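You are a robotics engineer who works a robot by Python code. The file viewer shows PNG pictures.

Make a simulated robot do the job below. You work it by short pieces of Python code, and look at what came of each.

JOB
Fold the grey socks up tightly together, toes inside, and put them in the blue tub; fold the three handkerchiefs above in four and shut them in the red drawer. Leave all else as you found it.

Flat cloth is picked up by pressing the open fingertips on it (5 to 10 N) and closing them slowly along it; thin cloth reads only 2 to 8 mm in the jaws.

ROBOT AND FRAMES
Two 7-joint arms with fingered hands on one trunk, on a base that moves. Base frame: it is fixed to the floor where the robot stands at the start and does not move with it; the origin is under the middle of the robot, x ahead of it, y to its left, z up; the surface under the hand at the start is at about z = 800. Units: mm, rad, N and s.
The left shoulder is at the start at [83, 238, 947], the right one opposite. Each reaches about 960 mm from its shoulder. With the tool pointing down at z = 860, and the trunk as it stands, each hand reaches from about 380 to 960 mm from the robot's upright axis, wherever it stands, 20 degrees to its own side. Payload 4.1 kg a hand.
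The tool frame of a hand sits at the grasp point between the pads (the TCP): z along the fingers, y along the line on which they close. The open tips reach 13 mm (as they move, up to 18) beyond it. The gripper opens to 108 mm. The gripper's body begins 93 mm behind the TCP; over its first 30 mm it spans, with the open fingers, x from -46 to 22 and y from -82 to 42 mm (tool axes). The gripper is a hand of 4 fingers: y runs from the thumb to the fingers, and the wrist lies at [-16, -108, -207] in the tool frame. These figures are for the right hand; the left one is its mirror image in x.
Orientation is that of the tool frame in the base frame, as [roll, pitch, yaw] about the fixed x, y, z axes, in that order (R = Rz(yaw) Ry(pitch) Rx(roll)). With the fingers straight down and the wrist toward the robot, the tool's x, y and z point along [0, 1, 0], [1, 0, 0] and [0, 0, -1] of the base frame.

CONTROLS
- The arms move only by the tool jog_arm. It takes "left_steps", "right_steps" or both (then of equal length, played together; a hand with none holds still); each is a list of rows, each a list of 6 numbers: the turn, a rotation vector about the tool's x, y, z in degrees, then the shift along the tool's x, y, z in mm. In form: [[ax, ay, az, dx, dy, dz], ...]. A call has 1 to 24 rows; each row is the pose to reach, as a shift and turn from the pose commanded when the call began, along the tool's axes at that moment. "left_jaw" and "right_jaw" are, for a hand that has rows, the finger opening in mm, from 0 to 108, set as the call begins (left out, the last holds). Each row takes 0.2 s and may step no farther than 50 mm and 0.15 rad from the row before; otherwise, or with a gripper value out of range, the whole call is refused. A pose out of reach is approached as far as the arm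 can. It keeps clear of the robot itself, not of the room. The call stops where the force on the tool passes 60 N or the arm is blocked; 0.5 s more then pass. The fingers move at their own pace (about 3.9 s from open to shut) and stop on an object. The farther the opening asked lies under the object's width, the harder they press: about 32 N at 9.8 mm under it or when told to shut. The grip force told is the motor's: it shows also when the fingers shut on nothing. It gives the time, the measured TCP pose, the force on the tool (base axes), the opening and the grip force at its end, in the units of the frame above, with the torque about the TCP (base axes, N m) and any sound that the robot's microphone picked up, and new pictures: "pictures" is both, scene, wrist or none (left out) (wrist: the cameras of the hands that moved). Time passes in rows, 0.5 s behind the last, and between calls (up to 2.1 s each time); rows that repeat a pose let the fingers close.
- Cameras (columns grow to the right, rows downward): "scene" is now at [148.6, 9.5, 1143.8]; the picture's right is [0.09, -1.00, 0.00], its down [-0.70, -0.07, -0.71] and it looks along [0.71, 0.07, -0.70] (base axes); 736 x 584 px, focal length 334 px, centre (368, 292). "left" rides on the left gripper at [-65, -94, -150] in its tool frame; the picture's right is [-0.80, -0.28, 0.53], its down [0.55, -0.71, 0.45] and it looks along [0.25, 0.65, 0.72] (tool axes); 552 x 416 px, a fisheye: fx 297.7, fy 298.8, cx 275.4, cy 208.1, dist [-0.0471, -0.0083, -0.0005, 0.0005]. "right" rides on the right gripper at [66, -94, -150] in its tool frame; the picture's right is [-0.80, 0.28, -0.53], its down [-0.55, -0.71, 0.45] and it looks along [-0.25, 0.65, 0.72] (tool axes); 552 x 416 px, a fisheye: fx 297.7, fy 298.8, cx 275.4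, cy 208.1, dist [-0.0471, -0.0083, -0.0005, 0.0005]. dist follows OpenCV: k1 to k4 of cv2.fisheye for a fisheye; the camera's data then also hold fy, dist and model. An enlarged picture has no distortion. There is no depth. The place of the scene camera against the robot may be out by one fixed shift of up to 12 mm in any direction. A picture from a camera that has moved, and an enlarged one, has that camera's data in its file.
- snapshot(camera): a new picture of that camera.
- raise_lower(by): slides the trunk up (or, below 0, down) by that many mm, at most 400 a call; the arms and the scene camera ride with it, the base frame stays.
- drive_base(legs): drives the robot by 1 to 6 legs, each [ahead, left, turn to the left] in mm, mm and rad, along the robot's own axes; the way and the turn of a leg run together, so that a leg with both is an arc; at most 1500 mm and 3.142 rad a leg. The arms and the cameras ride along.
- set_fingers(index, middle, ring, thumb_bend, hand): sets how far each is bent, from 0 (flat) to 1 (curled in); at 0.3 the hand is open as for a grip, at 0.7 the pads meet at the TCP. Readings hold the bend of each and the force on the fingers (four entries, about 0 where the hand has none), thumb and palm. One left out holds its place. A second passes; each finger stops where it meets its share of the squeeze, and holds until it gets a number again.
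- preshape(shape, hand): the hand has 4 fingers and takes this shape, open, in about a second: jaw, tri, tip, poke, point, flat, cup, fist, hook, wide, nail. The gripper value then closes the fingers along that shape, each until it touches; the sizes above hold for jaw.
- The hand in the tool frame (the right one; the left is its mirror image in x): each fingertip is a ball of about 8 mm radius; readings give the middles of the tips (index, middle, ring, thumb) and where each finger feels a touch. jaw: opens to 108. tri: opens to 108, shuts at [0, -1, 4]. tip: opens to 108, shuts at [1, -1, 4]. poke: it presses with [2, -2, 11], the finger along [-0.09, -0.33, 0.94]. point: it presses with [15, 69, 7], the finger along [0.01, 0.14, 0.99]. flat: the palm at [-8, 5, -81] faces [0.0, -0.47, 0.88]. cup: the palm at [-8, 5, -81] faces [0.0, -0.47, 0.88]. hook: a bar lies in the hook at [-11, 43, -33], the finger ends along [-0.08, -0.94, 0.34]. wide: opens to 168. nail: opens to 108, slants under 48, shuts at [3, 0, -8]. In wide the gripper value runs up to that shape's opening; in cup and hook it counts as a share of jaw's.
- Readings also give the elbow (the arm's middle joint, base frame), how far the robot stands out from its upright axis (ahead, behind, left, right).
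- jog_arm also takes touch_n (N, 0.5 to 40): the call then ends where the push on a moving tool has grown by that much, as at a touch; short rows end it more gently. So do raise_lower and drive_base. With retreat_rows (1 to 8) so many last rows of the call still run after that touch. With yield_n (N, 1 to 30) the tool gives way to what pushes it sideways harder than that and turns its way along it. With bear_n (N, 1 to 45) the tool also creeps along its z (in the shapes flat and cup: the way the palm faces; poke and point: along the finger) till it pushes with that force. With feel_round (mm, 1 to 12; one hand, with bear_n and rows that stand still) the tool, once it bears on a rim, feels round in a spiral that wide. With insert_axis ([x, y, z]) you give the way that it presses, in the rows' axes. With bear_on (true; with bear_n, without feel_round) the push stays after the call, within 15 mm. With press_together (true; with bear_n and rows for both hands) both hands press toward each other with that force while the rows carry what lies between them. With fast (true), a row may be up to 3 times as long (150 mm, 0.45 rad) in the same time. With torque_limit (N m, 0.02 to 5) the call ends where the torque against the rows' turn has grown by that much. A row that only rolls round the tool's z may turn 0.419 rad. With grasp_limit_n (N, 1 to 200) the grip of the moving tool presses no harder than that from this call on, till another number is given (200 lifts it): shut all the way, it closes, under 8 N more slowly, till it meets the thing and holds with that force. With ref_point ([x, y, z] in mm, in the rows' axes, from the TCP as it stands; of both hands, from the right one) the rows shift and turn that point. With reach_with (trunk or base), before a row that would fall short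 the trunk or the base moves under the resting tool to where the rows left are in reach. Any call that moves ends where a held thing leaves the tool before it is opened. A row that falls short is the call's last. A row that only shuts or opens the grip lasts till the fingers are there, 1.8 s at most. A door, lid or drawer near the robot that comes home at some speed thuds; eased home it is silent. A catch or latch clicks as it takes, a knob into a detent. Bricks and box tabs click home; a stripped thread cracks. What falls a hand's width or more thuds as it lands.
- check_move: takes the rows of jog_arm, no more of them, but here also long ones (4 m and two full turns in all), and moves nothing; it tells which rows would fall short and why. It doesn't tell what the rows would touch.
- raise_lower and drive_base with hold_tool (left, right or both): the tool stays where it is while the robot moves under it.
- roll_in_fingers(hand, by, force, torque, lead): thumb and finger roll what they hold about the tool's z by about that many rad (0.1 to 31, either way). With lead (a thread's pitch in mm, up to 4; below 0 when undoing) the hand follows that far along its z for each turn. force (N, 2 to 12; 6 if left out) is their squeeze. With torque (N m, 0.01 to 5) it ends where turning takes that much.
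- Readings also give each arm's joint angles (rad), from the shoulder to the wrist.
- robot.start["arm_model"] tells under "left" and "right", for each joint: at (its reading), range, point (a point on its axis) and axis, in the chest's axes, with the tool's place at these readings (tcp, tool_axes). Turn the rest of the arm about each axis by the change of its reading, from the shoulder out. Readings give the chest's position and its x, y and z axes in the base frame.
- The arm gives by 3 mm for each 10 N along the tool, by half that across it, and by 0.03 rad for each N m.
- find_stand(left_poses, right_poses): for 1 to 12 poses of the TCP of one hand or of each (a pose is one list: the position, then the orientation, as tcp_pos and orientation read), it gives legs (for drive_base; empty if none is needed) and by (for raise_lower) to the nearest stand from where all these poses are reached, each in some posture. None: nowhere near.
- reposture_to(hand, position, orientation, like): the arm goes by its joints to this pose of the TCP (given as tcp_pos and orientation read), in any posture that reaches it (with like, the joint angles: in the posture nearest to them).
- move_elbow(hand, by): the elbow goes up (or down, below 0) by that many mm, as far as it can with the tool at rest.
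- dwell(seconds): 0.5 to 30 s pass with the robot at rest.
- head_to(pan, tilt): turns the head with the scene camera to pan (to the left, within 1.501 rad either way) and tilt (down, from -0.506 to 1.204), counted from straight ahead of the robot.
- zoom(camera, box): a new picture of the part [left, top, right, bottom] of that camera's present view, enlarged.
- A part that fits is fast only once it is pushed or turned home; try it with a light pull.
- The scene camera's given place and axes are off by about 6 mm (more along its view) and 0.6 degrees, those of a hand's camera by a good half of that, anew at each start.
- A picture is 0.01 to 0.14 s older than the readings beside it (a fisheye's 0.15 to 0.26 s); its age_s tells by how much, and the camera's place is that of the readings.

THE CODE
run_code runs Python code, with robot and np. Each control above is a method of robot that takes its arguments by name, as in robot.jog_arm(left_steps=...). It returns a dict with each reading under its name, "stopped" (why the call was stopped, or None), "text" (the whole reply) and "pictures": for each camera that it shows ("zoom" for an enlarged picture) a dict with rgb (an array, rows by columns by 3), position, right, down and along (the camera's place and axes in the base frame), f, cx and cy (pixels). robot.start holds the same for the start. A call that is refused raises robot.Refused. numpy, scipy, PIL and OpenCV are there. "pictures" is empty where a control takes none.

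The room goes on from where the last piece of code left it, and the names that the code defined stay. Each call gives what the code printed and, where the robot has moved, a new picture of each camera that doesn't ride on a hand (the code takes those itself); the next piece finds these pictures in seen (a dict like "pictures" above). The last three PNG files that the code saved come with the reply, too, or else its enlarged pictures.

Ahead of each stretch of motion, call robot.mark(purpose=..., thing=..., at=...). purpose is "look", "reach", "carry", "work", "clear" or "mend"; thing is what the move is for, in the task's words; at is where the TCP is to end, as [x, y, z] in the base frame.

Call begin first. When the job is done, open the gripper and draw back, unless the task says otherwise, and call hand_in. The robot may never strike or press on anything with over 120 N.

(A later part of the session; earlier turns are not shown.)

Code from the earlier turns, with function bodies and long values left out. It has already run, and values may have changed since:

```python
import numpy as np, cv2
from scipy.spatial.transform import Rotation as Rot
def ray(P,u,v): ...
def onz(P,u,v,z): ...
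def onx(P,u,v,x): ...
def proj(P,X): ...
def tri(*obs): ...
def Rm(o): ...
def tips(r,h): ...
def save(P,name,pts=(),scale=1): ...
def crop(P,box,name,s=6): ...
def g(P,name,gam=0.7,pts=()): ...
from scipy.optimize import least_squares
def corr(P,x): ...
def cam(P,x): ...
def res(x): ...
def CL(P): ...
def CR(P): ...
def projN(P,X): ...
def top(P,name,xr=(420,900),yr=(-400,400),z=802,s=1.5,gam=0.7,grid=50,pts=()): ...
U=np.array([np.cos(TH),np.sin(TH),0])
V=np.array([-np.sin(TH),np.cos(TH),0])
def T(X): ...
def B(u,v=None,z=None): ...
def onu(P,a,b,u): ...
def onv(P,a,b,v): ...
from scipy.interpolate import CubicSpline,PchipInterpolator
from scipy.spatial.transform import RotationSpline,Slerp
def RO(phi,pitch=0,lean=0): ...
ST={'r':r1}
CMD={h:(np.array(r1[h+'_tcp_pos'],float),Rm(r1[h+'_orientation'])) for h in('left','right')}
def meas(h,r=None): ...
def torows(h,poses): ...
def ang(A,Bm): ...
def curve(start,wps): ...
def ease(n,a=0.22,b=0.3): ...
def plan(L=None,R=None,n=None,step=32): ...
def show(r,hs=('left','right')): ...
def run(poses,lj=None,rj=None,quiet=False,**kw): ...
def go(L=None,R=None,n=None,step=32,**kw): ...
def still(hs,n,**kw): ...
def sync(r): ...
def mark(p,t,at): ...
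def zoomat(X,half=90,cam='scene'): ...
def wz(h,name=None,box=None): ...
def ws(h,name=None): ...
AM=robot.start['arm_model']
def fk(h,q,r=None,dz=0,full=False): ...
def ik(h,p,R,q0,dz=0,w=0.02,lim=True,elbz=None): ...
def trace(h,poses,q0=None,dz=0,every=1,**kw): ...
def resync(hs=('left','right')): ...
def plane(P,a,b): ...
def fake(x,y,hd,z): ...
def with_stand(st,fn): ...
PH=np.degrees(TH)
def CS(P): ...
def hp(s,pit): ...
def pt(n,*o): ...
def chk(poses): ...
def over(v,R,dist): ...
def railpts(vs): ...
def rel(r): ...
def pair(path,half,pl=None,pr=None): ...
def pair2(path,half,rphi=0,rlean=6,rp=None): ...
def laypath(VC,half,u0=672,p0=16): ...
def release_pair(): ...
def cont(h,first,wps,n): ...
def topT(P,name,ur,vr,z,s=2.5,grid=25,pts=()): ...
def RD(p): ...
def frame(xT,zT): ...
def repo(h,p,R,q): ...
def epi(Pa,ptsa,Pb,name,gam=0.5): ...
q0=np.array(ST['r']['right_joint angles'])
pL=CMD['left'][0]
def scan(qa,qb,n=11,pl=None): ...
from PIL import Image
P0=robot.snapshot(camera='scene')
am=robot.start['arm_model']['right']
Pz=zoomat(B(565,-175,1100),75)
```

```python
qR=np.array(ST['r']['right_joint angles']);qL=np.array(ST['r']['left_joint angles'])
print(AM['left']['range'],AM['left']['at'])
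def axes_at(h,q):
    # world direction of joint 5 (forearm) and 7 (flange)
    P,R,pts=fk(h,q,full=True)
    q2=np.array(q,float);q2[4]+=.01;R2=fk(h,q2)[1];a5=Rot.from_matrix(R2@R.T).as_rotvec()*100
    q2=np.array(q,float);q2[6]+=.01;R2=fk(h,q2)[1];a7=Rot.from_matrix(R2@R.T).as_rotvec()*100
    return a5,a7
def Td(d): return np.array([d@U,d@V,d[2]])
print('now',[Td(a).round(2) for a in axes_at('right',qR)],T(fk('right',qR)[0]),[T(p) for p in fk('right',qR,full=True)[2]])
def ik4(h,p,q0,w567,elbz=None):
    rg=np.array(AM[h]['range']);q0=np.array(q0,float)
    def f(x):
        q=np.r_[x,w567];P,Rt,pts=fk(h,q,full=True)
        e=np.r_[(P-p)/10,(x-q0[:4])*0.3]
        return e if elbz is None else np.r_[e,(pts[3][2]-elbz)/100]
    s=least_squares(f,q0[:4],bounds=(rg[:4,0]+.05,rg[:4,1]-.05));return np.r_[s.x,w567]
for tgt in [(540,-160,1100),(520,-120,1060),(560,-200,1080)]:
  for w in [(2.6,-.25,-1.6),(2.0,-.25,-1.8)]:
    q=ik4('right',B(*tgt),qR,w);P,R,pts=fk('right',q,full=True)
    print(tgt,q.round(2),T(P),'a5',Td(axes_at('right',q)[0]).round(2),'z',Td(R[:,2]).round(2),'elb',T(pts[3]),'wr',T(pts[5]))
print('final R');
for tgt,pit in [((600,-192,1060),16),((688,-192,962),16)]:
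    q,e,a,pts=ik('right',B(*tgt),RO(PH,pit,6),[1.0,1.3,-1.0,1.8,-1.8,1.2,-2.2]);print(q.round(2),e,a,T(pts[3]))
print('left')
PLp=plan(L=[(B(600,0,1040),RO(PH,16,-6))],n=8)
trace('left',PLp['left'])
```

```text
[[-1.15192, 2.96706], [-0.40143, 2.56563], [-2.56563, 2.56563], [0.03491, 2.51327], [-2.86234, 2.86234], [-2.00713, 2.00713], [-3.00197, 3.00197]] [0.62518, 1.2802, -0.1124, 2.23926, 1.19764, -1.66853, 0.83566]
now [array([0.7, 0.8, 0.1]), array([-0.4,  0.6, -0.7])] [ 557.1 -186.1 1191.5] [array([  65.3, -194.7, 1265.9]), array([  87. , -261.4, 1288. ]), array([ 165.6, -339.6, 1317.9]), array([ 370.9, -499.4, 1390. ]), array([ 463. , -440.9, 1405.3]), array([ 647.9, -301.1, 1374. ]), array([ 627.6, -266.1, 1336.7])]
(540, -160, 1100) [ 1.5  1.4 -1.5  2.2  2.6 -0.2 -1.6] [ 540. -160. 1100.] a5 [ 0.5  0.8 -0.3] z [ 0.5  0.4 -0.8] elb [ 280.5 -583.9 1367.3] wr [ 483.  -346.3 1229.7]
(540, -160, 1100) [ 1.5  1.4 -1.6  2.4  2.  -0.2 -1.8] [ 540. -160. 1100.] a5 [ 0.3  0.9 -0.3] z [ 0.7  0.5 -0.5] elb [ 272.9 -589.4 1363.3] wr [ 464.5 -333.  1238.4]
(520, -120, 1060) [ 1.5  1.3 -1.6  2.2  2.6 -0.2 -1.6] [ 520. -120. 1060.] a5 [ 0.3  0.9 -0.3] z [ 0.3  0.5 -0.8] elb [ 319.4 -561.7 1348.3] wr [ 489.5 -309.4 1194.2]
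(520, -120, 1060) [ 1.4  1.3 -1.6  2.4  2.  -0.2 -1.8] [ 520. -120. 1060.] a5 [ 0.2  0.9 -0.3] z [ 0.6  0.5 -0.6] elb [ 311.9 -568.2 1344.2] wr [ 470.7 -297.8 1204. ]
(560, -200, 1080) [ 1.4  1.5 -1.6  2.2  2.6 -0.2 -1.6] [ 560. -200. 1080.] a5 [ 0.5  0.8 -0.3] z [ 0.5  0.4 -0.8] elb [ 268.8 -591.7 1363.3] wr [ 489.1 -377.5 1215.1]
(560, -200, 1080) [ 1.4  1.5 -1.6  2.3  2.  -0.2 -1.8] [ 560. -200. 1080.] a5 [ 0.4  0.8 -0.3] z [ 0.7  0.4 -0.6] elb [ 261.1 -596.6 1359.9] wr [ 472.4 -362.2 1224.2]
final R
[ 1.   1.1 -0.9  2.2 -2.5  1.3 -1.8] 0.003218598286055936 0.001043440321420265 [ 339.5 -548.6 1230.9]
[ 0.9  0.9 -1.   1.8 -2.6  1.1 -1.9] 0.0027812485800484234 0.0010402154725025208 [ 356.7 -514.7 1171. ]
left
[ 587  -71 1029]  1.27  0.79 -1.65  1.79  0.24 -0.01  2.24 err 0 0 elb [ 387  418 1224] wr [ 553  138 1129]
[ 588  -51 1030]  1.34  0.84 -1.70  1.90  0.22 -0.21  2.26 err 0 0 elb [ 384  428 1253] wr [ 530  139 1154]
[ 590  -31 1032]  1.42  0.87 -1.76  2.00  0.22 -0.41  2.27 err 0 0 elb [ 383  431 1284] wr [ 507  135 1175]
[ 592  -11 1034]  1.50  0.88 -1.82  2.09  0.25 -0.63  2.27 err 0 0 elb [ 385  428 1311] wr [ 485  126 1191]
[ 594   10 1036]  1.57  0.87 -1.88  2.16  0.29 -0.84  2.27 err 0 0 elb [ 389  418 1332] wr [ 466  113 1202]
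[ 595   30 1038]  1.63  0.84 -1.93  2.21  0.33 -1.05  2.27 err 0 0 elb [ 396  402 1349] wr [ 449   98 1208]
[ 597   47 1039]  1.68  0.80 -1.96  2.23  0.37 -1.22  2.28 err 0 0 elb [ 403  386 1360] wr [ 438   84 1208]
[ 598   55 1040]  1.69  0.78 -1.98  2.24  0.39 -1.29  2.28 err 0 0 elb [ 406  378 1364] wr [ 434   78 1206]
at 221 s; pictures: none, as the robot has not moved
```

```python
pR0,RR0=CMD['right'];pL0,RL0=CMD['left']
pRA=B(545,-195,1095);wA=np.array([2.45,-.22,-1.6])
n=14;q=qR.copy();PR=[]
for t in ease(n):
    w=qR[4:]+(wA-qR[4:])*t
    q=ik4('right',pR0+(pRA-pR0)*t,q,w);P,R=fk('right',q);PR.append((pR0+(pRA-pR0)*t,R))
qA=q.copy();print(qA.round(2))
# model offset at start
dR=fk('right',qR)[1].T@RR0;print('model err deg',np.degrees(ang(fk('right',qR)[1],RR0)))
PR=[(p,R@dR) for p,R in PR]
qB=np.r_[qA[:4],-2.3,0.25,-1.8]
pLA=B(605,-45,1045)
for t in np.linspace(0,1,11):
    q=qA+(qB-qA)*t;P,R,pts=fk('right',q,full=True);d=pLA-P
    cam=P+R@np.array([66,-94,-150])
    print(round(t,1),T(P),'dist',np.linalg.norm(d).round(),'ang line/z',np.degrees(np.arccos(d@R[:,2]/np.linalg.norm(d))).round(),'line in tool',(R.T@d/np.linalg.norm(d)).round(1),'cam',T(cam))
PL=plan(L=[(pLA,RO(PH,16,-6))],n=n)['left']
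for a,b in zip(PL,PR): print(T(a[0]),T(b[0]),np.linalg.norm(a[0]-b[0]).round(),Td(b[1][:,2]).round(2))
chk({'left':PL,'right':PR})
```

```text
[ 1.5  1.5 -1.6  2.3  2.5 -0.2 -1.6]
model err deg 0.4226096270815171
0.0 [ 545. -195. 1095.] dist 169.0 ang line/z 42.0 line in tool [-0.1  0.7  0.7] cam [ 431.7 -338.8 1141.9]
0.1 [ 600.4 -211.2 1127.4] dist 186.0 ang line/z 57.0 line in tool [0.1 0.8 0.5] cam [ 489.4 -361.7 1153.9]
0.2 [ 635.  -208.6 1181.6] dist 215.0 ang line/z 73.0 line in tool [0.2 0.9 0.3] cam [ 538.6 -370.8 1192.3]
0.3 [ 639.9 -188.3 1240.8] dist 245.0 ang line/z 84.0 line in tool [0.2 1.  0.1] cam [ 567.9 -362.8 1247.6]
0.4 [ 614.9 -156.3 1287.3] dist 267.0 ang line/z 90.0 line in tool [0. 1. 0.] cam [ 570.4 -339.  1305.7]
0.5 [ 568.4 -122.3 1307.4] dist 276.0 ang line/z 92.0 line in tool [-0.1  1.  -0. ] cam [ 546.2 -304.5 1352.1]
0.6 [ 514.7  -96.3 1295.3] dist 271.0 ang line/z 89.0 line in tool [-0.3  1.   0. ] cam [ 501.7 -267.1 1375. ]
0.7 [ 470.3  -86.3 1254.6] dist 253.0 ang line/z 82.0 line in tool [-0.4  0.9  0.1] cam [ 448.5 -235.4 1368.6]
0.8 [ 448.7  -95.7 1197.5] dist 224.0 ang line/z 72.0 line in tool [-0.4  0.9  0.3] cam [ 400.3 -216.6 1334.4]
0.9 [ 457.  -122.3 1141.2] dist 193.0 ang line/z 58.0 line in tool [-0.3  0.8  0.5] cam [ 369.6 -214.8 1280.8]
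1.0 [ 493.5 -159.1 1102.9] dist 170.0 ang line/z 45.0 line in tool [0.  0.7 0.7] cam [ 364.2 -229.6 1221.3]
[ 576.8 -131.5 1028.2] [ 559.6 -185.3 1187.3] 169.0 [-0.1  0.1 -1. ]
[ 578.6 -125.9 1029.3] [ 558.6 -185.9 1181.3] 165.0 [-0.1  0.2 -1. ]
[ 581.  -118.5 1030.8] [ 557.4 -186.7 1173.4] 160.0 [-0.   0.2 -1. ]
[ 583.5 -110.8 1032.3] [ 556.1 -187.6 1165.2] 156.0 [ 0.   0.2 -1. ]
[ 586.  -103.1 1033.7] [ 554.8 -188.5 1157.1] 153.0 [ 0.1  0.2 -1. ]
[ 588.5  -95.5 1035.2] [ 553.5 -189.3 1148.9] 151.0 [ 0.2  0.3 -0.9]
[ 591.   -87.8 1036.7] [ 552.2 -190.2 1140.7] 151.0 [ 0.2  0.3 -0.9]
[ 593.5  -80.2 1038.2] [ 550.9 -191.  1132.5] 152.0 [ 0.3  0.3 -0.9]
[ 596.   -72.5 1039.7] [ 549.6 -191.9 1124.4] 154.0 [ 0.4  0.3 -0.9]
[ 598.5  -64.9 1041.2] [ 548.3 -192.8 1116.2] 157.0 [ 0.4  0.3 -0.8]
[ 600.9  -57.4 1042.6] [ 547.1 -193.6 1108.3] 160.0 [ 0.5  0.4 -0.8]
[ 603.   -51.1 1043.8] [ 546.  -194.3 1101.5] 165.0 [ 0.5  0.4 -0.8]
[ 604.4  -46.8 1044.7] [ 545.3 -194.8 1096.9] 168.0 [ 0.5  0.4 -0.8]
[ 605.  -45. 1045.] [ 545. -195. 1095.] 169.0 [ 0.5  0.4 -0.8]
reach ok
at 221 s; pictures: scene
```

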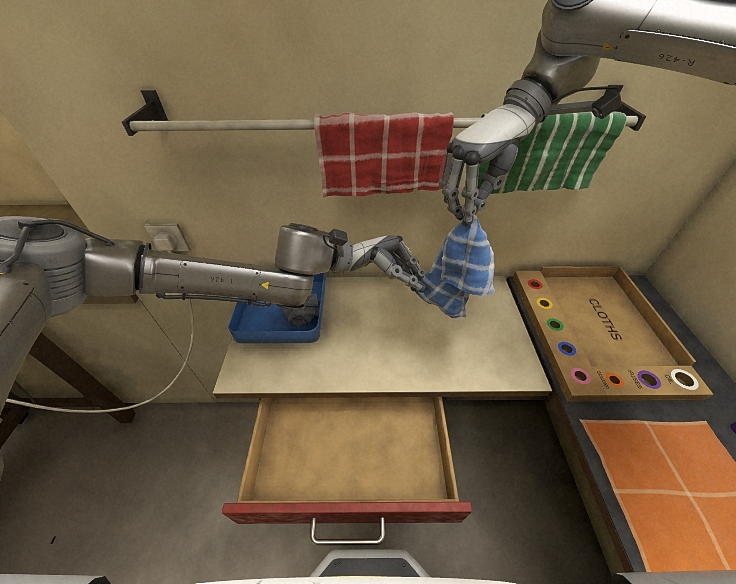

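```python
def torows(h,poses):
    p0,R0=CMD[h];out=[];prev=np.zeros(3)
    for p,R in poses:
        rv=Rot.from_matrix(R0.T@R).as_rotvec();nr=np.linalg.norm(rv)
        if nr>1e-6:
            alt=rv-2*np.pi*rv/nr
            if np.linalg.norm(alt-prev)<np.linalg.norm(rv-prev): rv=alt
        prev=rv;out.append([float(a) for a in np.r_[np.degrees(rv),R0.T@(np.array(p,float)-p0)]])
    return out
pRF=B(610,-186,1075);RRF=RO(PH,16,6)
qF=ik('right',pRF,RRF,[1.1,1.2,-1.1,2.2,-2.4,1.2,-1.85],elbz=1290)[0];print(qF.round(2))
S=[0,.25,.45,.55,.75,1]
Wk=np.array([qR[4:],(2.0,-.7,-1.5),(.75,-.35,-1.7),(.05,.35,-1.8),(-1.4,.75,-1.85),qF[4:]])
fw=PchipInterpolator(S,Wk)
fp=PchipInterpolator([0,.25,.5,.75,1],np.array([pR0,B(552,-192,1120),B(550,-192,1100),B(565,-190,1090),pRF]))
fe=PchipInterpolator([0,.5,1],[1390,1340,1290])
N=200;q=qR.copy();dense=[];QS=[]
for s in np.linspace(0,1,N+1):
    q=ik4('right',fp(s),q,fw(s),elbz=None);P,R,pts=fk('right',q,full=True);dense.append((fp(s),R));QS.append(q)
print('end err',np.degrees(ang(dense[-1][1],RRF)),QS[-1].round(2))
tot=np.r_[0,np.cumsum([ang(a[1],b[1]) for a,b in zip(dense,dense[1:])])];print(tot[-1])
for i in range(0,N+1,10):
    q=QS[i];P,R,pts=fk('right',q,full=True)
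    print(i,' '.join('%5.2f'%v for v in q),'a5',Td(axes_at('right',q)[0]).round(2),'z',Td(R[:,2]),'elb',T(pts[3]).round(),'wr',T(pts[5]).round())
```

```text
[ 1.3  1.1 -1.1  2.1 -2.4  1.2 -1.7]
end err 43.53390956496925 [ 2.   0.8 -2.   2.1 -2.4  1.2 -1.7]
6.251354628539838
0  1.64  1.11 -1.33  1.60  2.62 -1.38 -1.17 a5 [0.7 0.7 0.1] z [-0.2  0.1 -1. ] elb [ 373. -498. 1389.] wr [ 651. -301. 1372.]
10  1.63  1.18 -1.36  1.73  2.58 -1.22 -1.24 a5 [0.6 0.8 0. ] z [-0.   0.2 -1. ] elb [ 354. -519. 1389.] wr [ 623. -311. 1359.]
20  1.62  1.24 -1.38  1.88  2.48 -1.07 -1.31 a5 [ 0.6  0.8 -0. ] z [ 0.1  0.2 -1. ] elb [ 336. -536. 1390.] wr [ 592. -313. 1350.]
30  1.61  1.30 -1.40  2.02  2.34 -0.94 -1.38 a5 [ 0.5  0.9 -0.1] z [ 0.3  0.2 -0.9] elb [ 319. -550. 1391.] wr [ 561. -312. 1340.]
40  1.59  1.35 -1.42  2.15  2.18 -0.81 -1.44 a5 [ 0.4  0.9 -0.1] z [ 0.5  0.2 -0.9] elb [ 304. -562. 1389.] wr [ 531. -311. 1328.]
50  1.57  1.39 -1.45  2.26  2.00 -0.70 -1.50 a5 [ 0.4  0.9 -0.2] z [ 0.6  0.2 -0.8] elb [ 290. -573. 1386.] wr [ 504. -313. 1315.]
60  1.54  1.43 -1.49  2.36  1.76 -0.61 -1.55 a5 [ 0.3  0.9 -0.2] z [ 0.7  0.3 -0.6] elb [ 279. -582. 1380.] wr [ 479. -313. 1301.]
70  1.49  1.46 -1.55  2.45  1.45 -0.55 -1.60 a5 [ 0.3  0.9 -0.3] z [ 0.8  0.4 -0.5] elb [ 268. -590. 1371.] wr [ 454. -313. 1285.]
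80  2.29  1.11 -2.49  2.46  1.10 -0.47 -1.65 a5 [ 0.1  0.6 -0.8] z [ 0.8  0.4 -0.5] elb [ 308. -462. 1534.] wr [ 441. -242. 1307.]
90  2.17  1.26 -2.52  2.46  0.75 -0.35 -1.70 a5 [ 0.2  0.7 -0.7] z [ 0.7  0.6 -0.4] elb [ 292. -515. 1493.] wr [ 432. -285. 1282.]
100  2.01  1.38 -2.52  2.32  0.41 -0.00 -1.76 a5 [ 0.3  0.6 -0.7] z [ 0.6  0.8 -0.2] elb [ 275. -555. 1450.] wr [ 447. -342. 1247.]
110  1.96  1.34 -2.51  2.09  0.05  0.35 -1.80 a5 [ 0.4  0.5 -0.8] z [ 0.3  0.9 -0.2] elb [ 290. -550. 1442.] wr [ 491. -369. 1238.]
120  1.98  1.28 -2.45  1.93 -0.33  0.49 -1.82 a5 [ 0.6  0.4 -0.7] z [-0.   0.9 -0.3] elb [ 307. -532. 1450.] wr [ 519. -353. 1261.]
130  2.02  1.21 -2.36  1.84 -0.72  0.58 -1.84 a5 [ 0.6  0.5 -0.6] z [-0.2  0.8 -0.6] elb [ 323. -509. 1465.] wr [ 532. -316. 1290.]
140  2.06  1.14 -2.27  1.82 -1.09  0.66 -1.85 a5 [ 0.6  0.5 -0.6] z [-0.3  0.5 -0.8] elb [ 337. -483. 1481.] wr [ 527. -270. 1310.]
150  2.09  1.07 -2.19  1.85 -1.40  0.75 -1.85 a5 [ 0.6  0.6 -0.5] z [-0.3  0.2 -0.9] elb [ 349. -457. 1492.] wr [ 512. -229. 1315.]
160  2.10  1.00 -2.12  1.90 -1.66  0.85 -1.84 a5 [ 0.5  0.7 -0.5] z [-0.1 -0.1 -1. ] elb [ 361. -433. 1498.] wr [ 494. -195. 1309.]
170  2.09  0.94 -2.07  1.96 -1.89  0.94 -1.83 a5 [ 0.4  0.8 -0.5] z [ 0.  -0.2 -1. ] elb [ 372. -413. 1499.] wr [ 473. -172. 1293.]
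180  2.07  0.89 -2.04  2.03 -2.11  1.04 -1.80 a5 [ 0.3  0.8 -0.6] z [ 0.2 -0.4 -0.9] elb [ 383. -398. 1494.] wr [ 455. -160. 1273.]
190  2.05  0.85 -2.03  2.08 -2.28  1.14 -1.76 a5 [ 0.2  0.8 -0.6] z [ 0.3 -0.4 -0.9] elb [ 394. -386. 1485.] wr [ 443. -155. 1250.]
200  2.01  0.82 -2.02  2.11 -2.42  1.23 -1.71 a5 [ 0.1  0.8 -0.6] z [ 0.4 -0.5 -0.8] elb [ 405. -377. 1474.] wr [ 437. -151. 1229.]
at 221 s; pictures: none, as the robot has not moved
```

```python
def ik4(h,p,q0,w567,elbz=None,we=60):
    rg=np.array(AM[h]['range']);q0=np.array(q0,float)
    def f(x):
        q=np.r_[x,w567];P,Rt,pts=fk(h,q,full=True)
        e=np.r_[(P-p)/5,(x-q0[:4])*0.3]
        return e if elbz is None else np.r_[e,(pts[3][2]-elbz)/we]
    s=least_squares(f,np.clip(q0[:4],rg[:4,0]+.06,rg[:4,1]-.06),bounds=(rg[:4,0]+.05,rg[:4,1]-.05));return np.r_[s.x,w567]
pRF=B(630,-172,1045);RRF=RO(PH,16,6)
qF,_,_,pts=ik('right',pRF,RRF,[1.1,1.2,-1.1,2.2,-2.4,1.2,-1.85],elbz=1290);print(qF.round(3),pts[3])
Wk=np.array([qR[4:],(2.0,-.7,-1.5),(.75,-.35,-1.7),(.05,.35,-1.8),(-1.4,.75,-1.85),qF[4:]])
fw=PchipInterpolator(S,Wk)
fp=PchipInterpolator([0,.25,.5,.75,1],np.array([pR0,B(585,-140,1095),B(600,-130,1070),B(610,-150,1055),pRF]))
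fe=PchipInterpolator([0,.5,1],[1389,1330,pts[3][2]])
N=200;q=qR.copy();dense=[];QS=[]
for s in np.linspace(0,1,N+1):
    q=ik4('right',fp(s),q,fw(s),elbz=fe(s));P,R,pts=fk('right',q,full=True);dense.append((fp(s),R));QS.append(q)
print('end err',np.degrees(ang(dense[-1][1],RRF)),QS[-1].round(2))
tot=np.r_[0,np.cumsum([ang(a[1],b[1]) for a,b in zip(dense,dense[1:])])];print(tot[-1])
fl=PchipInterpolator([0,.25,.5,.75,1],np.array([pL0,B(622,12,1040),B(635,32,1040),B(635,20,1040),B(630,12,1045)]))
for i in range(0,N+1,10):
    q=QS[i];P,R,pts=fk('right',q,full=True);d=fl(i/N)-P
    print(i,' '.join('%5.2f'%v for v in q),'z',Td(R[:,2]),'elb',T(pts[3]).round(),'wr',T(pts[5]).round(),'d',np.linalg.norm(d).round(),(R.T@d/np.linalg.norm(d)).round(1),'cam',T(P+R@np.array([66,-94,-150])).round())
```

```text
[ 1.3  1.1 -1.3  2.1 -2.5  1.2 -1.6] [ 418.3 -483.7 1290. ]
end err 0.0006259342445361648 [ 1.3  1.1 -1.2  2.  -2.5  1.2 -1.6]
5.362382229463567
0  1.64  1.11 -1.33  1.60  2.62 -1.38 -1.17 z [-0.2  0.1 -1. ] elb [ 373. -497. 1389.] wr [ 651. -301. 1372.] d 171.0 [-0.3  0.1  1. ] cam [ 562. -315. 1327.]
10  1.61  1.13 -1.35  1.69  2.58 -1.22 -1.24 z [-0.   0.2 -1. ] elb [ 367. -507. 1382.] wr [ 635. -299. 1350.] d 157.0 [-0.3  0.2  0.9] cam [ 551. -310. 1294.]
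20  1.58  1.15 -1.36  1.80  2.48 -1.07 -1.31 z [ 0.1  0.2 -1. ] elb [ 361. -516. 1376.] wr [ 615. -291. 1332.] d 153.0 [-0.3  0.4  0.8] cam [ 541. -302. 1264.]
30  1.56  1.17 -1.36  1.92  2.34 -0.94 -1.38 z [ 0.3  0.2 -0.9] elb [ 357. -523. 1369.] wr [ 593. -281. 1317.] d 156.0 [-0.4  0.6  0.7] cam [ 533. -296. 1237.]
40  1.53  1.19 -1.38  2.02  2.18 -0.81 -1.44 z [ 0.4  0.2 -0.9] elb [ 352. -530. 1363.] wr [ 570. -273. 1301.] d 162.0 [-0.4  0.6  0.7] cam [ 528. -292. 1212.]
50  1.50  1.21 -1.41  2.12  2.00 -0.70 -1.50 z [ 0.5  0.3 -0.8] elb [ 346. -537. 1357.] wr [ 549. -270. 1287.] d 166.0 [-0.5  0.6  0.6] cam [ 526. -292. 1191.]
60  1.48  1.23 -1.46  2.21  1.76 -0.61 -1.55 z [ 0.7  0.3 -0.7] elb [ 340. -544. 1351.] wr [ 528. -266. 1273.] d 167.0 [-0.5  0.6  0.6] cam [ 529. -293. 1176.]
70  1.46  1.24 -1.53  2.28  1.45 -0.55 -1.60 z [ 0.8  0.4 -0.5] elb [ 336. -549. 1345.] wr [ 506. -262. 1258.] d 168.0 [-0.5  0.5  0.7] cam [ 535. -293. 1167.]
80  1.45  1.25 -1.65  2.32  1.10 -0.47 -1.65 z [ 0.8  0.5 -0.3] elb [ 332. -553. 1340.] wr [ 487. -264. 1238.] d 169.0 [-0.6  0.4  0.7] cam [ 544. -294. 1160.]
90  1.44  1.26 -1.77  2.30  0.75 -0.35 -1.70 z [ 0.8  0.6 -0.2] elb [ 328. -558. 1335.] wr [ 478. -275. 1214.] d 169.0 [-0.5  0.3  0.8] cam [ 556. -296. 1154.]
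100  1.43  1.27 -1.91  2.15  0.41 -0.00 -1.76 z [ 0.6  0.8 -0. ] elb [ 324. -561. 1330.] wr [ 496. -309. 1179.] d 168.0 [-0.3  0.3  0.9] cam [ 588. -306. 1137.]
110  1.44  1.23 -1.95  1.91  0.05  0.35 -1.80 z [0.3 1.  0. ] elb [ 336. -552. 1325.] wr [ 540. -334. 1166.] d 168.0 [-0.1  0.2  1. ] cam [ 633. -301. 1145.]
120  1.42  1.20 -1.87  1.75 -0.33  0.49 -1.82 z [ 0.   1.  -0.1] elb [ 344. -546. 1321.] wr [ 564. -333. 1181.] d 168.0 [0.1 0.1 1. ] cam [ 649. -278. 1178.]
130  1.40  1.18 -1.73  1.67 -0.72  0.59 -1.84 z [-0.2  0.9 -0.3] elb [ 349. -542. 1316.] wr [ 574. -322. 1205.] d 170.0 [0.4 0.  0.9] cam [ 642. -248. 1211.]
140  1.37  1.17 -1.57  1.65 -1.09  0.67 -1.85 z [-0.2  0.8 -0.5] elb [ 351. -540. 1312.] wr [ 569. -304. 1225.] d 171.0 [ 0.6 -0.   0.8] cam [ 619. -217. 1232.]
150  1.35  1.16 -1.44  1.69 -1.40  0.75 -1.85 z [-0.2  0.7 -0.7] elb [ 354. -538. 1308.] wr [ 558. -285. 1239.] d 172.0 [0.7 0.  0.7] cam [ 592. -190. 1239.]
160  1.33  1.14 -1.34  1.75 -1.67  0.84 -1.84 z [-0.2  0.5 -0.8] elb [ 358. -535. 1304.] wr [ 542. -265. 1247.] d 174.0 [0.8 0.  0.6] cam [ 566. -167. 1235.]
170  1.32  1.13 -1.27  1.83 -1.91  0.93 -1.81 z [-0.1  0.4 -0.9] elb [ 361. -531. 1300.] wr [ 522. -246. 1246.] d 176.0 [0.9 0.  0.4] cam [ 541. -149. 1223.]
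180  1.31  1.11 -1.24  1.92 -2.14  1.01 -1.77 z [ 0.1  0.3 -1. ] elb [ 365. -528. 1297.] wr [ 501. -230. 1238.] d 178.0 [1.  0.  0.3] cam [ 519. -136. 1206.]
190  1.31  1.09 -1.24  1.99 -2.33  1.10 -1.71 z [ 0.2  0.2 -1. ] elb [ 368. -524. 1293.] wr [ 483. -218. 1226.] d 181.0 [1.  0.  0.2] cam [ 505. -128. 1187.]
200  1.31  1.08 -1.25  2.05 -2.49  1.17 -1.65 z [ 0.3  0.1 -1. ] elb [ 372. -520. 1290.] wr [ 470. -210. 1211.] d 184.0 [ 1.  -0.   0.1] cam [ 497. -122. 1169.]
at 221 s; pictures: none, as the robot has not moved
```

```python
NR_=44
ss=np.interp(np.array(ease(NR_))*tot[-1],tot,np.linspace(0,1,N+1))
sl=Slerp(np.linspace(0,1,N+1),Rot.from_matrix([R for p,R in dense]))
slL=Slerp([0,1],Rot.from_matrix([RL0,RO(PH,16,-6)]))
PR=[];PL=[]
for s in ss:
    R=sl(s).as_matrix()@Rot.from_rotvec(Rot.from_matrix(dR).as_rotvec()*max(0,1-4*s)).as_matrix()
    off=-10*U*np.sin(np.pi*s)**2
    PR.append((fp(s)+off,R));f=min(1,s/0.45);f=f*(2-f)*0.5+f*0.5
    PL.append((fl(s)+off,slL(f).as_matrix()))
print(ss.round(2))
print([round(ang(a[1],b[1]),2) for a,b in zip([CMD['right']]+PR,PR)])
print([round(ang(a[1],b[1]),2) for a,b in zip([CMD['left']]+PL,PL)])
print([round(np.linalg.norm(a[0]-b[0])) for a,b in zip(PL,PR)])
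print(chk({'left':PL,'right':PR}))
idx=np.unique(np.linspace(0,NR_-1,24).round().astype(int))
c=robot.check_move(right_steps=torows('right',[PR[i] for i in idx]));print(c['text'][:1500]);print([k for k in c])
```

```text
[0.  0.  0.1 0.1 0.1 0.1 0.2 0.2 0.2 0.3 0.3 0.3 0.3 0.4 0.4 0.4 0.5 0.5 0.5 0.5 0.5 0.5 0.6 0.6 0.6 0.6 0.6 0.7 0.7 0.7 0.7 0.7 0.8 0.8 0.8 0.8 0.9 0.9 0.9
 0.9 1.  1.  1.  1. ]
[0.02, 0.05, 0.07, 0.09, 0.11, 0.12, 0.13, 0.14, 0.15, 0.15, 0.15, 0.15, 0.15, 0.15, 0.15, 0.15, 0.15, 0.15, 0.15, 0.15, 0.15, 0.15, 0.15, 0.15, 0.15, 0.15, 0.15, 0.15, 0.15, 0.15, 0.15, 0.15, 0.14, 0.14, 0.14, 0.13, 0.12, 0.11, 0.09, 0.08, 0.07, 0.05, 0.03, 0.02]
[0.04, 0.07, 0.09, 0.1, 0.1, 0.1, 0.1, 0.09, 0.09, 0.08, 0.06, 0.05, 0.04, 0.04, 0.04, 0.04, 0.03, 0.0, 0.0, 0.0, 0.0, 0.0, 0.0, 0.0, 0.0, 0.0, 0.0, 0.0, 0.0, 0.0, 0.0, 0.0, 0.0, 0.0, 0.0, 0.0, 0.0, 0.0, 0.0, 0.0, 0.0, 0.0, 0.0, 0.0]
[167, 161, 156, 153, 153, 156, 160, 164, 166, 166, 167, 168, 168, 168, 169, 169, 169, 169, 169, 168, 168, 168, 168, 168, 168, 169, 169, 170, 170, 171, 171, 172, 173, 173, 174, 175, 176, 178, 179, 180, 181, 183, 184, 184]
reach ok
True
every row is in reach
right fingertips at the last pose, as now bent (base frame): [[648.0, -103.0, 1042.0], [648.0, -124.0, 1039.0], [647.0, -140.0, 1042.0], [640.0, -112.0, 1041.0]]
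['stopped', 'text', 'every row is in reach', 'right fingertips at the last pose, as now bent (base frame)', 'pictures']
at 221 s; pictures: scene
```

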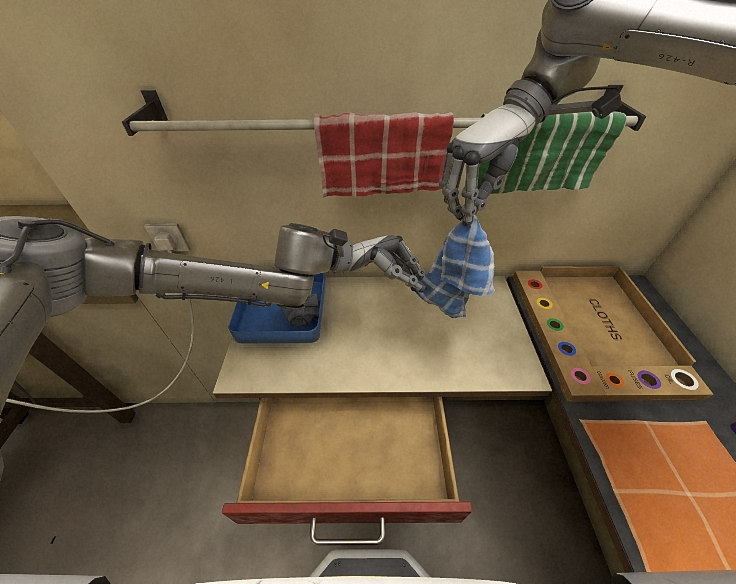

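```python
def unroll(tt):
    PR=[];PL=[]
    for s in np.interp(tt,tot,np.linspace(0,1,N+1)):
        R=sl(s).as_matrix()@Rot.from_rotvec(Rot.from_matrix(dR).as_rotvec()*max(0,1-4*s)).as_matrix()
        off=-10*U*np.sin(np.pi*s)**2
        PR.append((fp(s)+off,R));f=min(1,s/0.45);f=f*(2-f)*0.5+f*0.5
        PL.append((fl(s)+off,slL(f).as_matrix()))
    return {'left':PL,'right':PR}
st=np.r_[.04,.08,.11,[.135]*13,.1];t1=np.cumsum(st);print(t1[-1])
P1=unroll(t1)
mark('mend','blue handkerchief',P1['right'][-1][0])
if chk(P1):
    r=run(P1)
    Pz=zoomat(B(610,-50,1010),100); g(Pz,'z0.png')
```

```text
2.085
reach ok
t 224.7 stopped: None
left tcp [618.5, 88.2, 1040.4] F [1.1, 0.4, -3.3] open 0.0 grip 19.7 ff [0.1, 0.0, 0.0, 0.1, 0.0, 0.0] elb [389.0, 392.0, 1392.0] 
   q [1.768, 0.841, -2.096, 2.21, 0.344, -1.155, 2.332]
right tcp [597.8, -75.9, 1072.3] F [-1.6, 1.4, 2.4] open 0.0 grip 20.5 ff [0.1, 0.0, 0.0, 0.0, 0.0, 0.0] elb [361.0, -542.0, 1291.0] 
   q [1.218, 1.274, -1.496, 2.353, 0.855, -0.485, -1.876]
  * left joints allow a turn about the tool's z of [6.283, -1.222]
  * right joints allow a turn about the tool's z of [0.349, -2.967]
at 225 s; pictures: scene, z0.png
```

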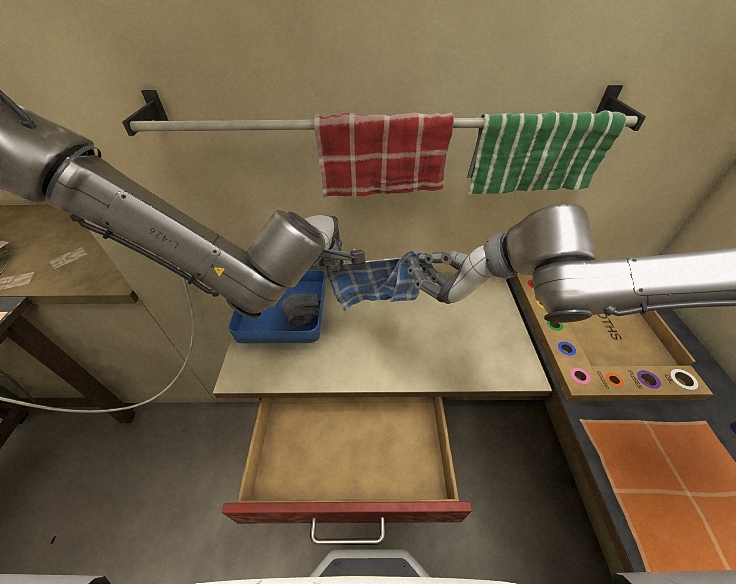

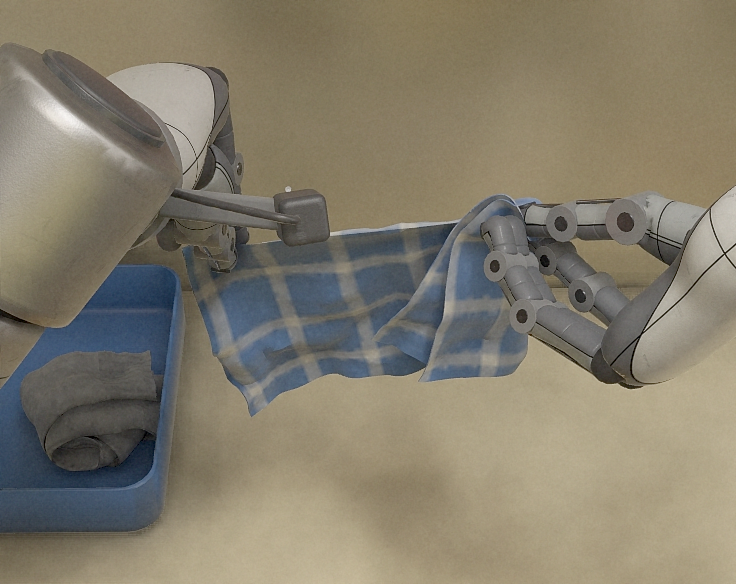

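```python
resync()
Pl=wz('left','z1.png',[230,100,510,311])
Pr=wz('right','z2.png',[60,150,400,406])
rem=tot[-1]-t1[-1];st=np.r_[.09,[.1455]*21,.1,.06];st*=rem/st.sum();print(st.max())
P2=unroll(t1[-1]+np.cumsum(st))
print(chk(P2))
trace('right',P2['right'])
```

```text
0.1442623247275598
reach ok
True
[ 598  -76 1072]  1.22  1.28 -1.52  2.33  0.85 -0.42 -1.97 err 0 0 elb [ 362 -544 1290] wr [ 494 -240 1202]
[ 599  -76 1071]  1.25  1.29 -1.60  2.29  0.87 -0.27 -2.14 err 0 0 elb [ 359 -546 1297] wr [ 504 -255 1187]
[ 600  -76 1069]  1.39  1.29 -1.82  2.23  0.90 -0.07 -2.29 err 0 0 elb [ 367 -536 1325] wr [ 519 -268 1175]
[ 601  -76 1068]  1.56  1.25 -2.06  2.15  0.81  0.13 -2.31 err 0 0 elb [ 380 -517 1356] wr [ 536 -278 1168]
[ 602  -77 1067]  1.64  1.21 -2.20  2.08  0.71  0.27 -2.33 err 0 0 elb [ 390 -502 1372] wr [ 552 -283 1165]
[ 602  -77 1066]  1.69  1.18 -2.26  2.03  0.62  0.33 -2.37 err 0 0 elb [ 396 -492 1381] wr [ 563 -285 1168]
[ 603  -79 1065]  1.72  1.16 -2.31  1.98  0.55  0.36 -2.42 err 0 0 elb [ 400 -483 1389] wr [ 573 -284 1172]
[ 604  -80 1064]  1.75  1.14 -2.34  1.95  0.48  0.37 -2.48 err 0 0 elb [ 403 -476 1396] wr [ 580 -282 1179]
[ 605  -81 1063]  1.78  1.12 -2.37  1.92  0.41  0.38 -2.53 err 0 0 elb [ 405 -469 1403] wr [ 586 -279 1186]
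[ 607  -83 1062]  1.81  1.11 -2.39  1.90  0.35  0.37 -2.59 err 0 0 elb [ 407 -463 1410] wr [ 590 -275 1194]
[ 608  -84 1061]  1.83  1.10 -2.41  1.88  0.28  0.35 -2.64 err 0 0 elb [ 408 -458 1417] wr [ 593 -270 1202]
[ 609  -86 1060]  1.86  1.09 -2.42  1.87  0.22  0.32 -2.70 err 0 0 elb [ 408 -452 1424] wr [ 593 -265 1210]
[ 610  -88 1059]  1.89  1.07 -2.44  1.87  0.16  0.28 -2.75 err 0 0 elb [ 408 -447 1432] wr [ 591 -258 1218]
[ 612  -90 1057]  1.92  1.06 -2.46  1.87  0.09  0.23 -2.80 err 0 0 elb [ 408 -441 1440] wr [ 588 -251 1225]
[ 614  -92 1056]  1.95  1.05 -2.48  1.88  0.03  0.18 -2.84 err 0 0 elb [ 408 -434 1449] wr [ 584 -244 1232]
[ 616  -94 1055]  1.99  1.03 -2.51  1.89 -0.03  0.13 -2.88 err 0 0 elb [ 408 -425 1460] wr [ 578 -235 1238]
[ 618  -96 1054]  2.01  1.01 -2.52  1.85 -0.33  0.11 -2.68 err 0 0 elb [ 409 -417 1467] wr [ 571 -226 1243]
[ 621  -98 1053]  2.05  0.97 -2.52  1.81 -0.72  0.11 -2.37 err 0 0 elb [ 410 -402 1478] wr [ 562 -215 1246]
[ 624 -100 1051]  2.11  0.91 -2.52  1.79 -1.23  0.12 -1.90 err 0 0 elb [ 411 -376 1496] wr [ 550 -205 1247]
[ 627 -103 1050]  2.05  0.96 -2.29  1.83 -1.85  0.35 -1.42 err 0 0 elb [ 412 -390 1483] wr [ 537 -195 1245]
[ 631 -105 1049]  2.01  0.97 -2.18  1.90 -2.13  0.52 -1.26 err 0 0 elb [ 415 -396 1474] wr [ 521 -185 1239]
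[ 636 -109 1047]  1.98  0.97 -2.11  1.97 -2.34  0.69 -1.16 err 0 0 elb [ 420 -396 1465] wr [ 505 -176 1229]
[ 640 -112 1046]  1.96  0.95 -2.08  2.02 -2.46  0.82 -1.10 err 0 0 elb [ 425 -392 1459] wr [ 494 -170 1219]
[ 643 -114 1045]  1.94  0.94 -2.06  2.05 -2.53  0.90 -1.06 err 0 0 elb [ 429 -389 1454] wr [ 487 -166 1211]
at 225 s; pictures: scene, z1.png, z2.png
```

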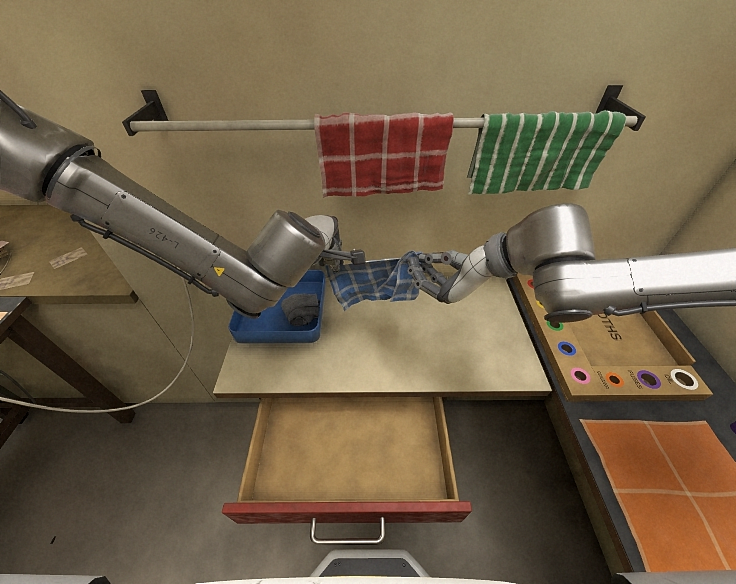

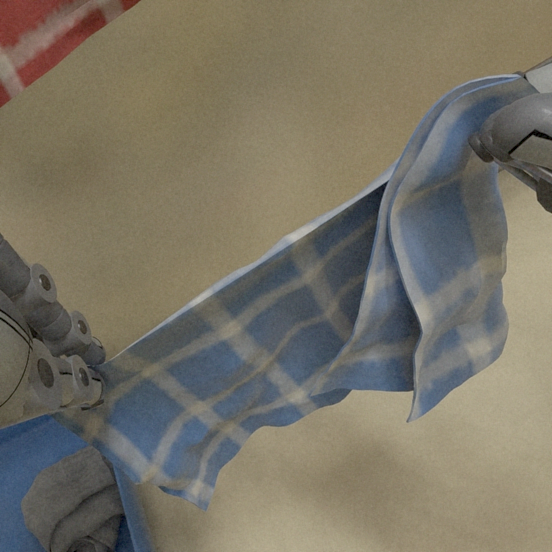

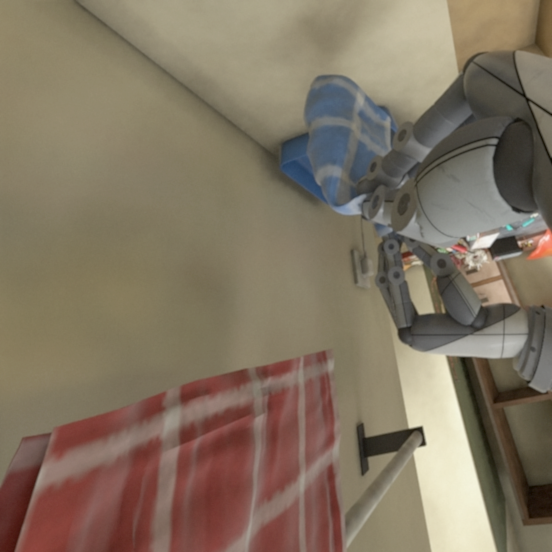

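```python
mark('mend','blue handkerchief',P2['right'][-1][0])
r=run(P2)
Pz=zoomat(B(630,-80,990),100); g(Pz,'z0.png')
Pl=wz('left','z1.png',[200,120,520,361])
Pr=wz('right','z2.png',[32,120,352,361])
```

```text
t 230.4 stopped: None
left tcp [626.0, 70.0, 1045.0] F [-0.2, 0.4, -4.1] open 0.0 grip 19.8 ff [0.0, 0.0, 0.0, 0.0, 0.0, 0.0] elb [397.0, 376.0, 1393.0] 
   q [1.778, 0.798, -2.068, 2.18, 0.389, -1.162, 2.325]
right tcp [643.5, -113.1, 1044.9] F [-3.8, -1.1, 1.2] open 0.0 grip 19.5 ff [0.1, 0.1, 0.1, 0.0, 0.0, 0.0] elb [425.0, -374.9, 1468.0] 
   q [1.993, 0.913, -2.126, 2.063, -2.548, 0.888, -0.988]
  * left joints allow a turn about the tool's z of [6.283, -1.222]
  * right joints allow a turn about the tool's z of [6.283, -2.269]
at 231 s; pictures: scene, z0.png, z1.png, z2.png
```

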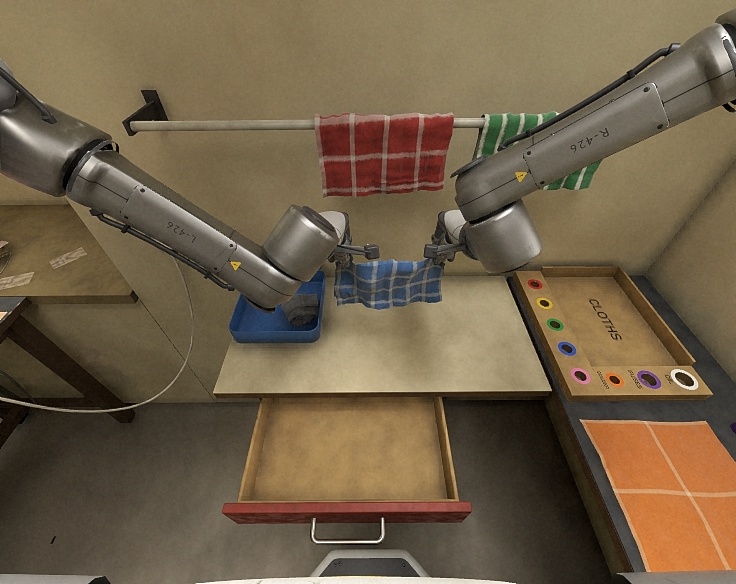

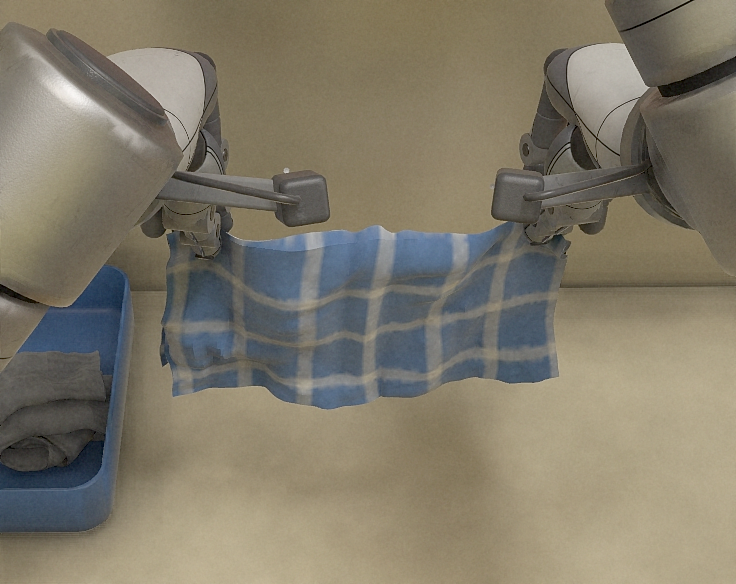

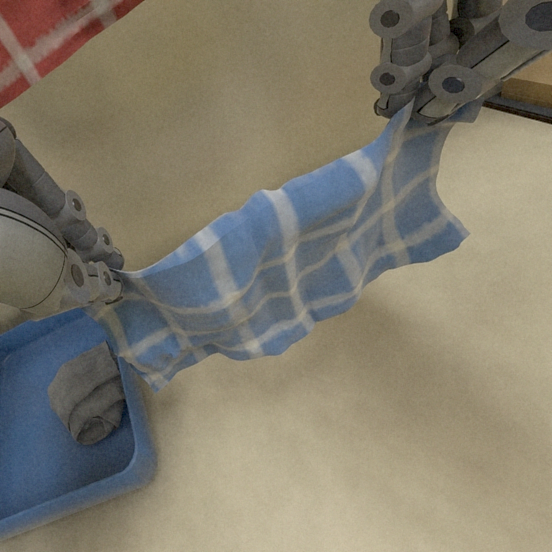

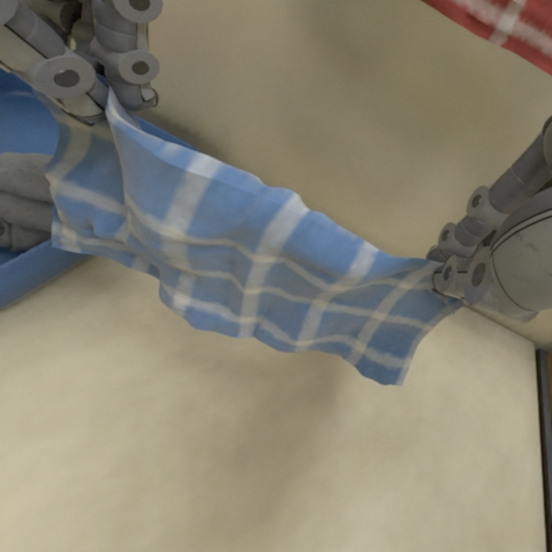

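```python
resync()
VC=-90;half=96
L_,R_=laypath(VC,half)
L_=[(B(680,VC+half,975),RO(PH,16,-6))]+L_;R_=[(B(680,VC-half,975),RO(PH,16,6))]+R_
P=plan(L=L_,R=R_,n=20)
mark('carry','blue handkerchief',R_[-1][0])
if chk(P):
    r=run(P)
    Pz=zoomat(B(570,-90,810),90); g(Pz,'z0.png')
    Pl=wz('left','z1.png',[200,120,520,361])
    Pr=wz('right','z2.png',[32,120,352,361])
```

```text
reach ok
t 235.4 stopped: None
left tcp [524.9, 53.1, 821.4] F [0.8, -1.0, -1.2] open 0.0 grip 19.8 ff [0.0, 0.1, 0.1, 0.1, 0.1, 0.0] elb [401.0, 364.0, 1170.0] 
   q [1.23, 0.583, -2.1, 2.032, -0.019, -1.412, 2.402]
right tcp [543.4, -136.0, 820.5] F [-0.3, -1.1, 1.7] open 0.0 grip 19.7 ff [0.1, 0.0, 0.1, 0.0, 0.0, 0.1] elb [473.0, -371.0, 1298.0] 
   q [1.522, 0.766, -2.115, 2.023, -2.801, 0.979, -0.853]
  * left joints allow a turn about the tool's z of [6.283, -1.222]
  * right joints allow a turn about the tool's z of [5.236, -2.443]
at 236 s; pictures: scene, z0.png, z1.png, z2.png
```

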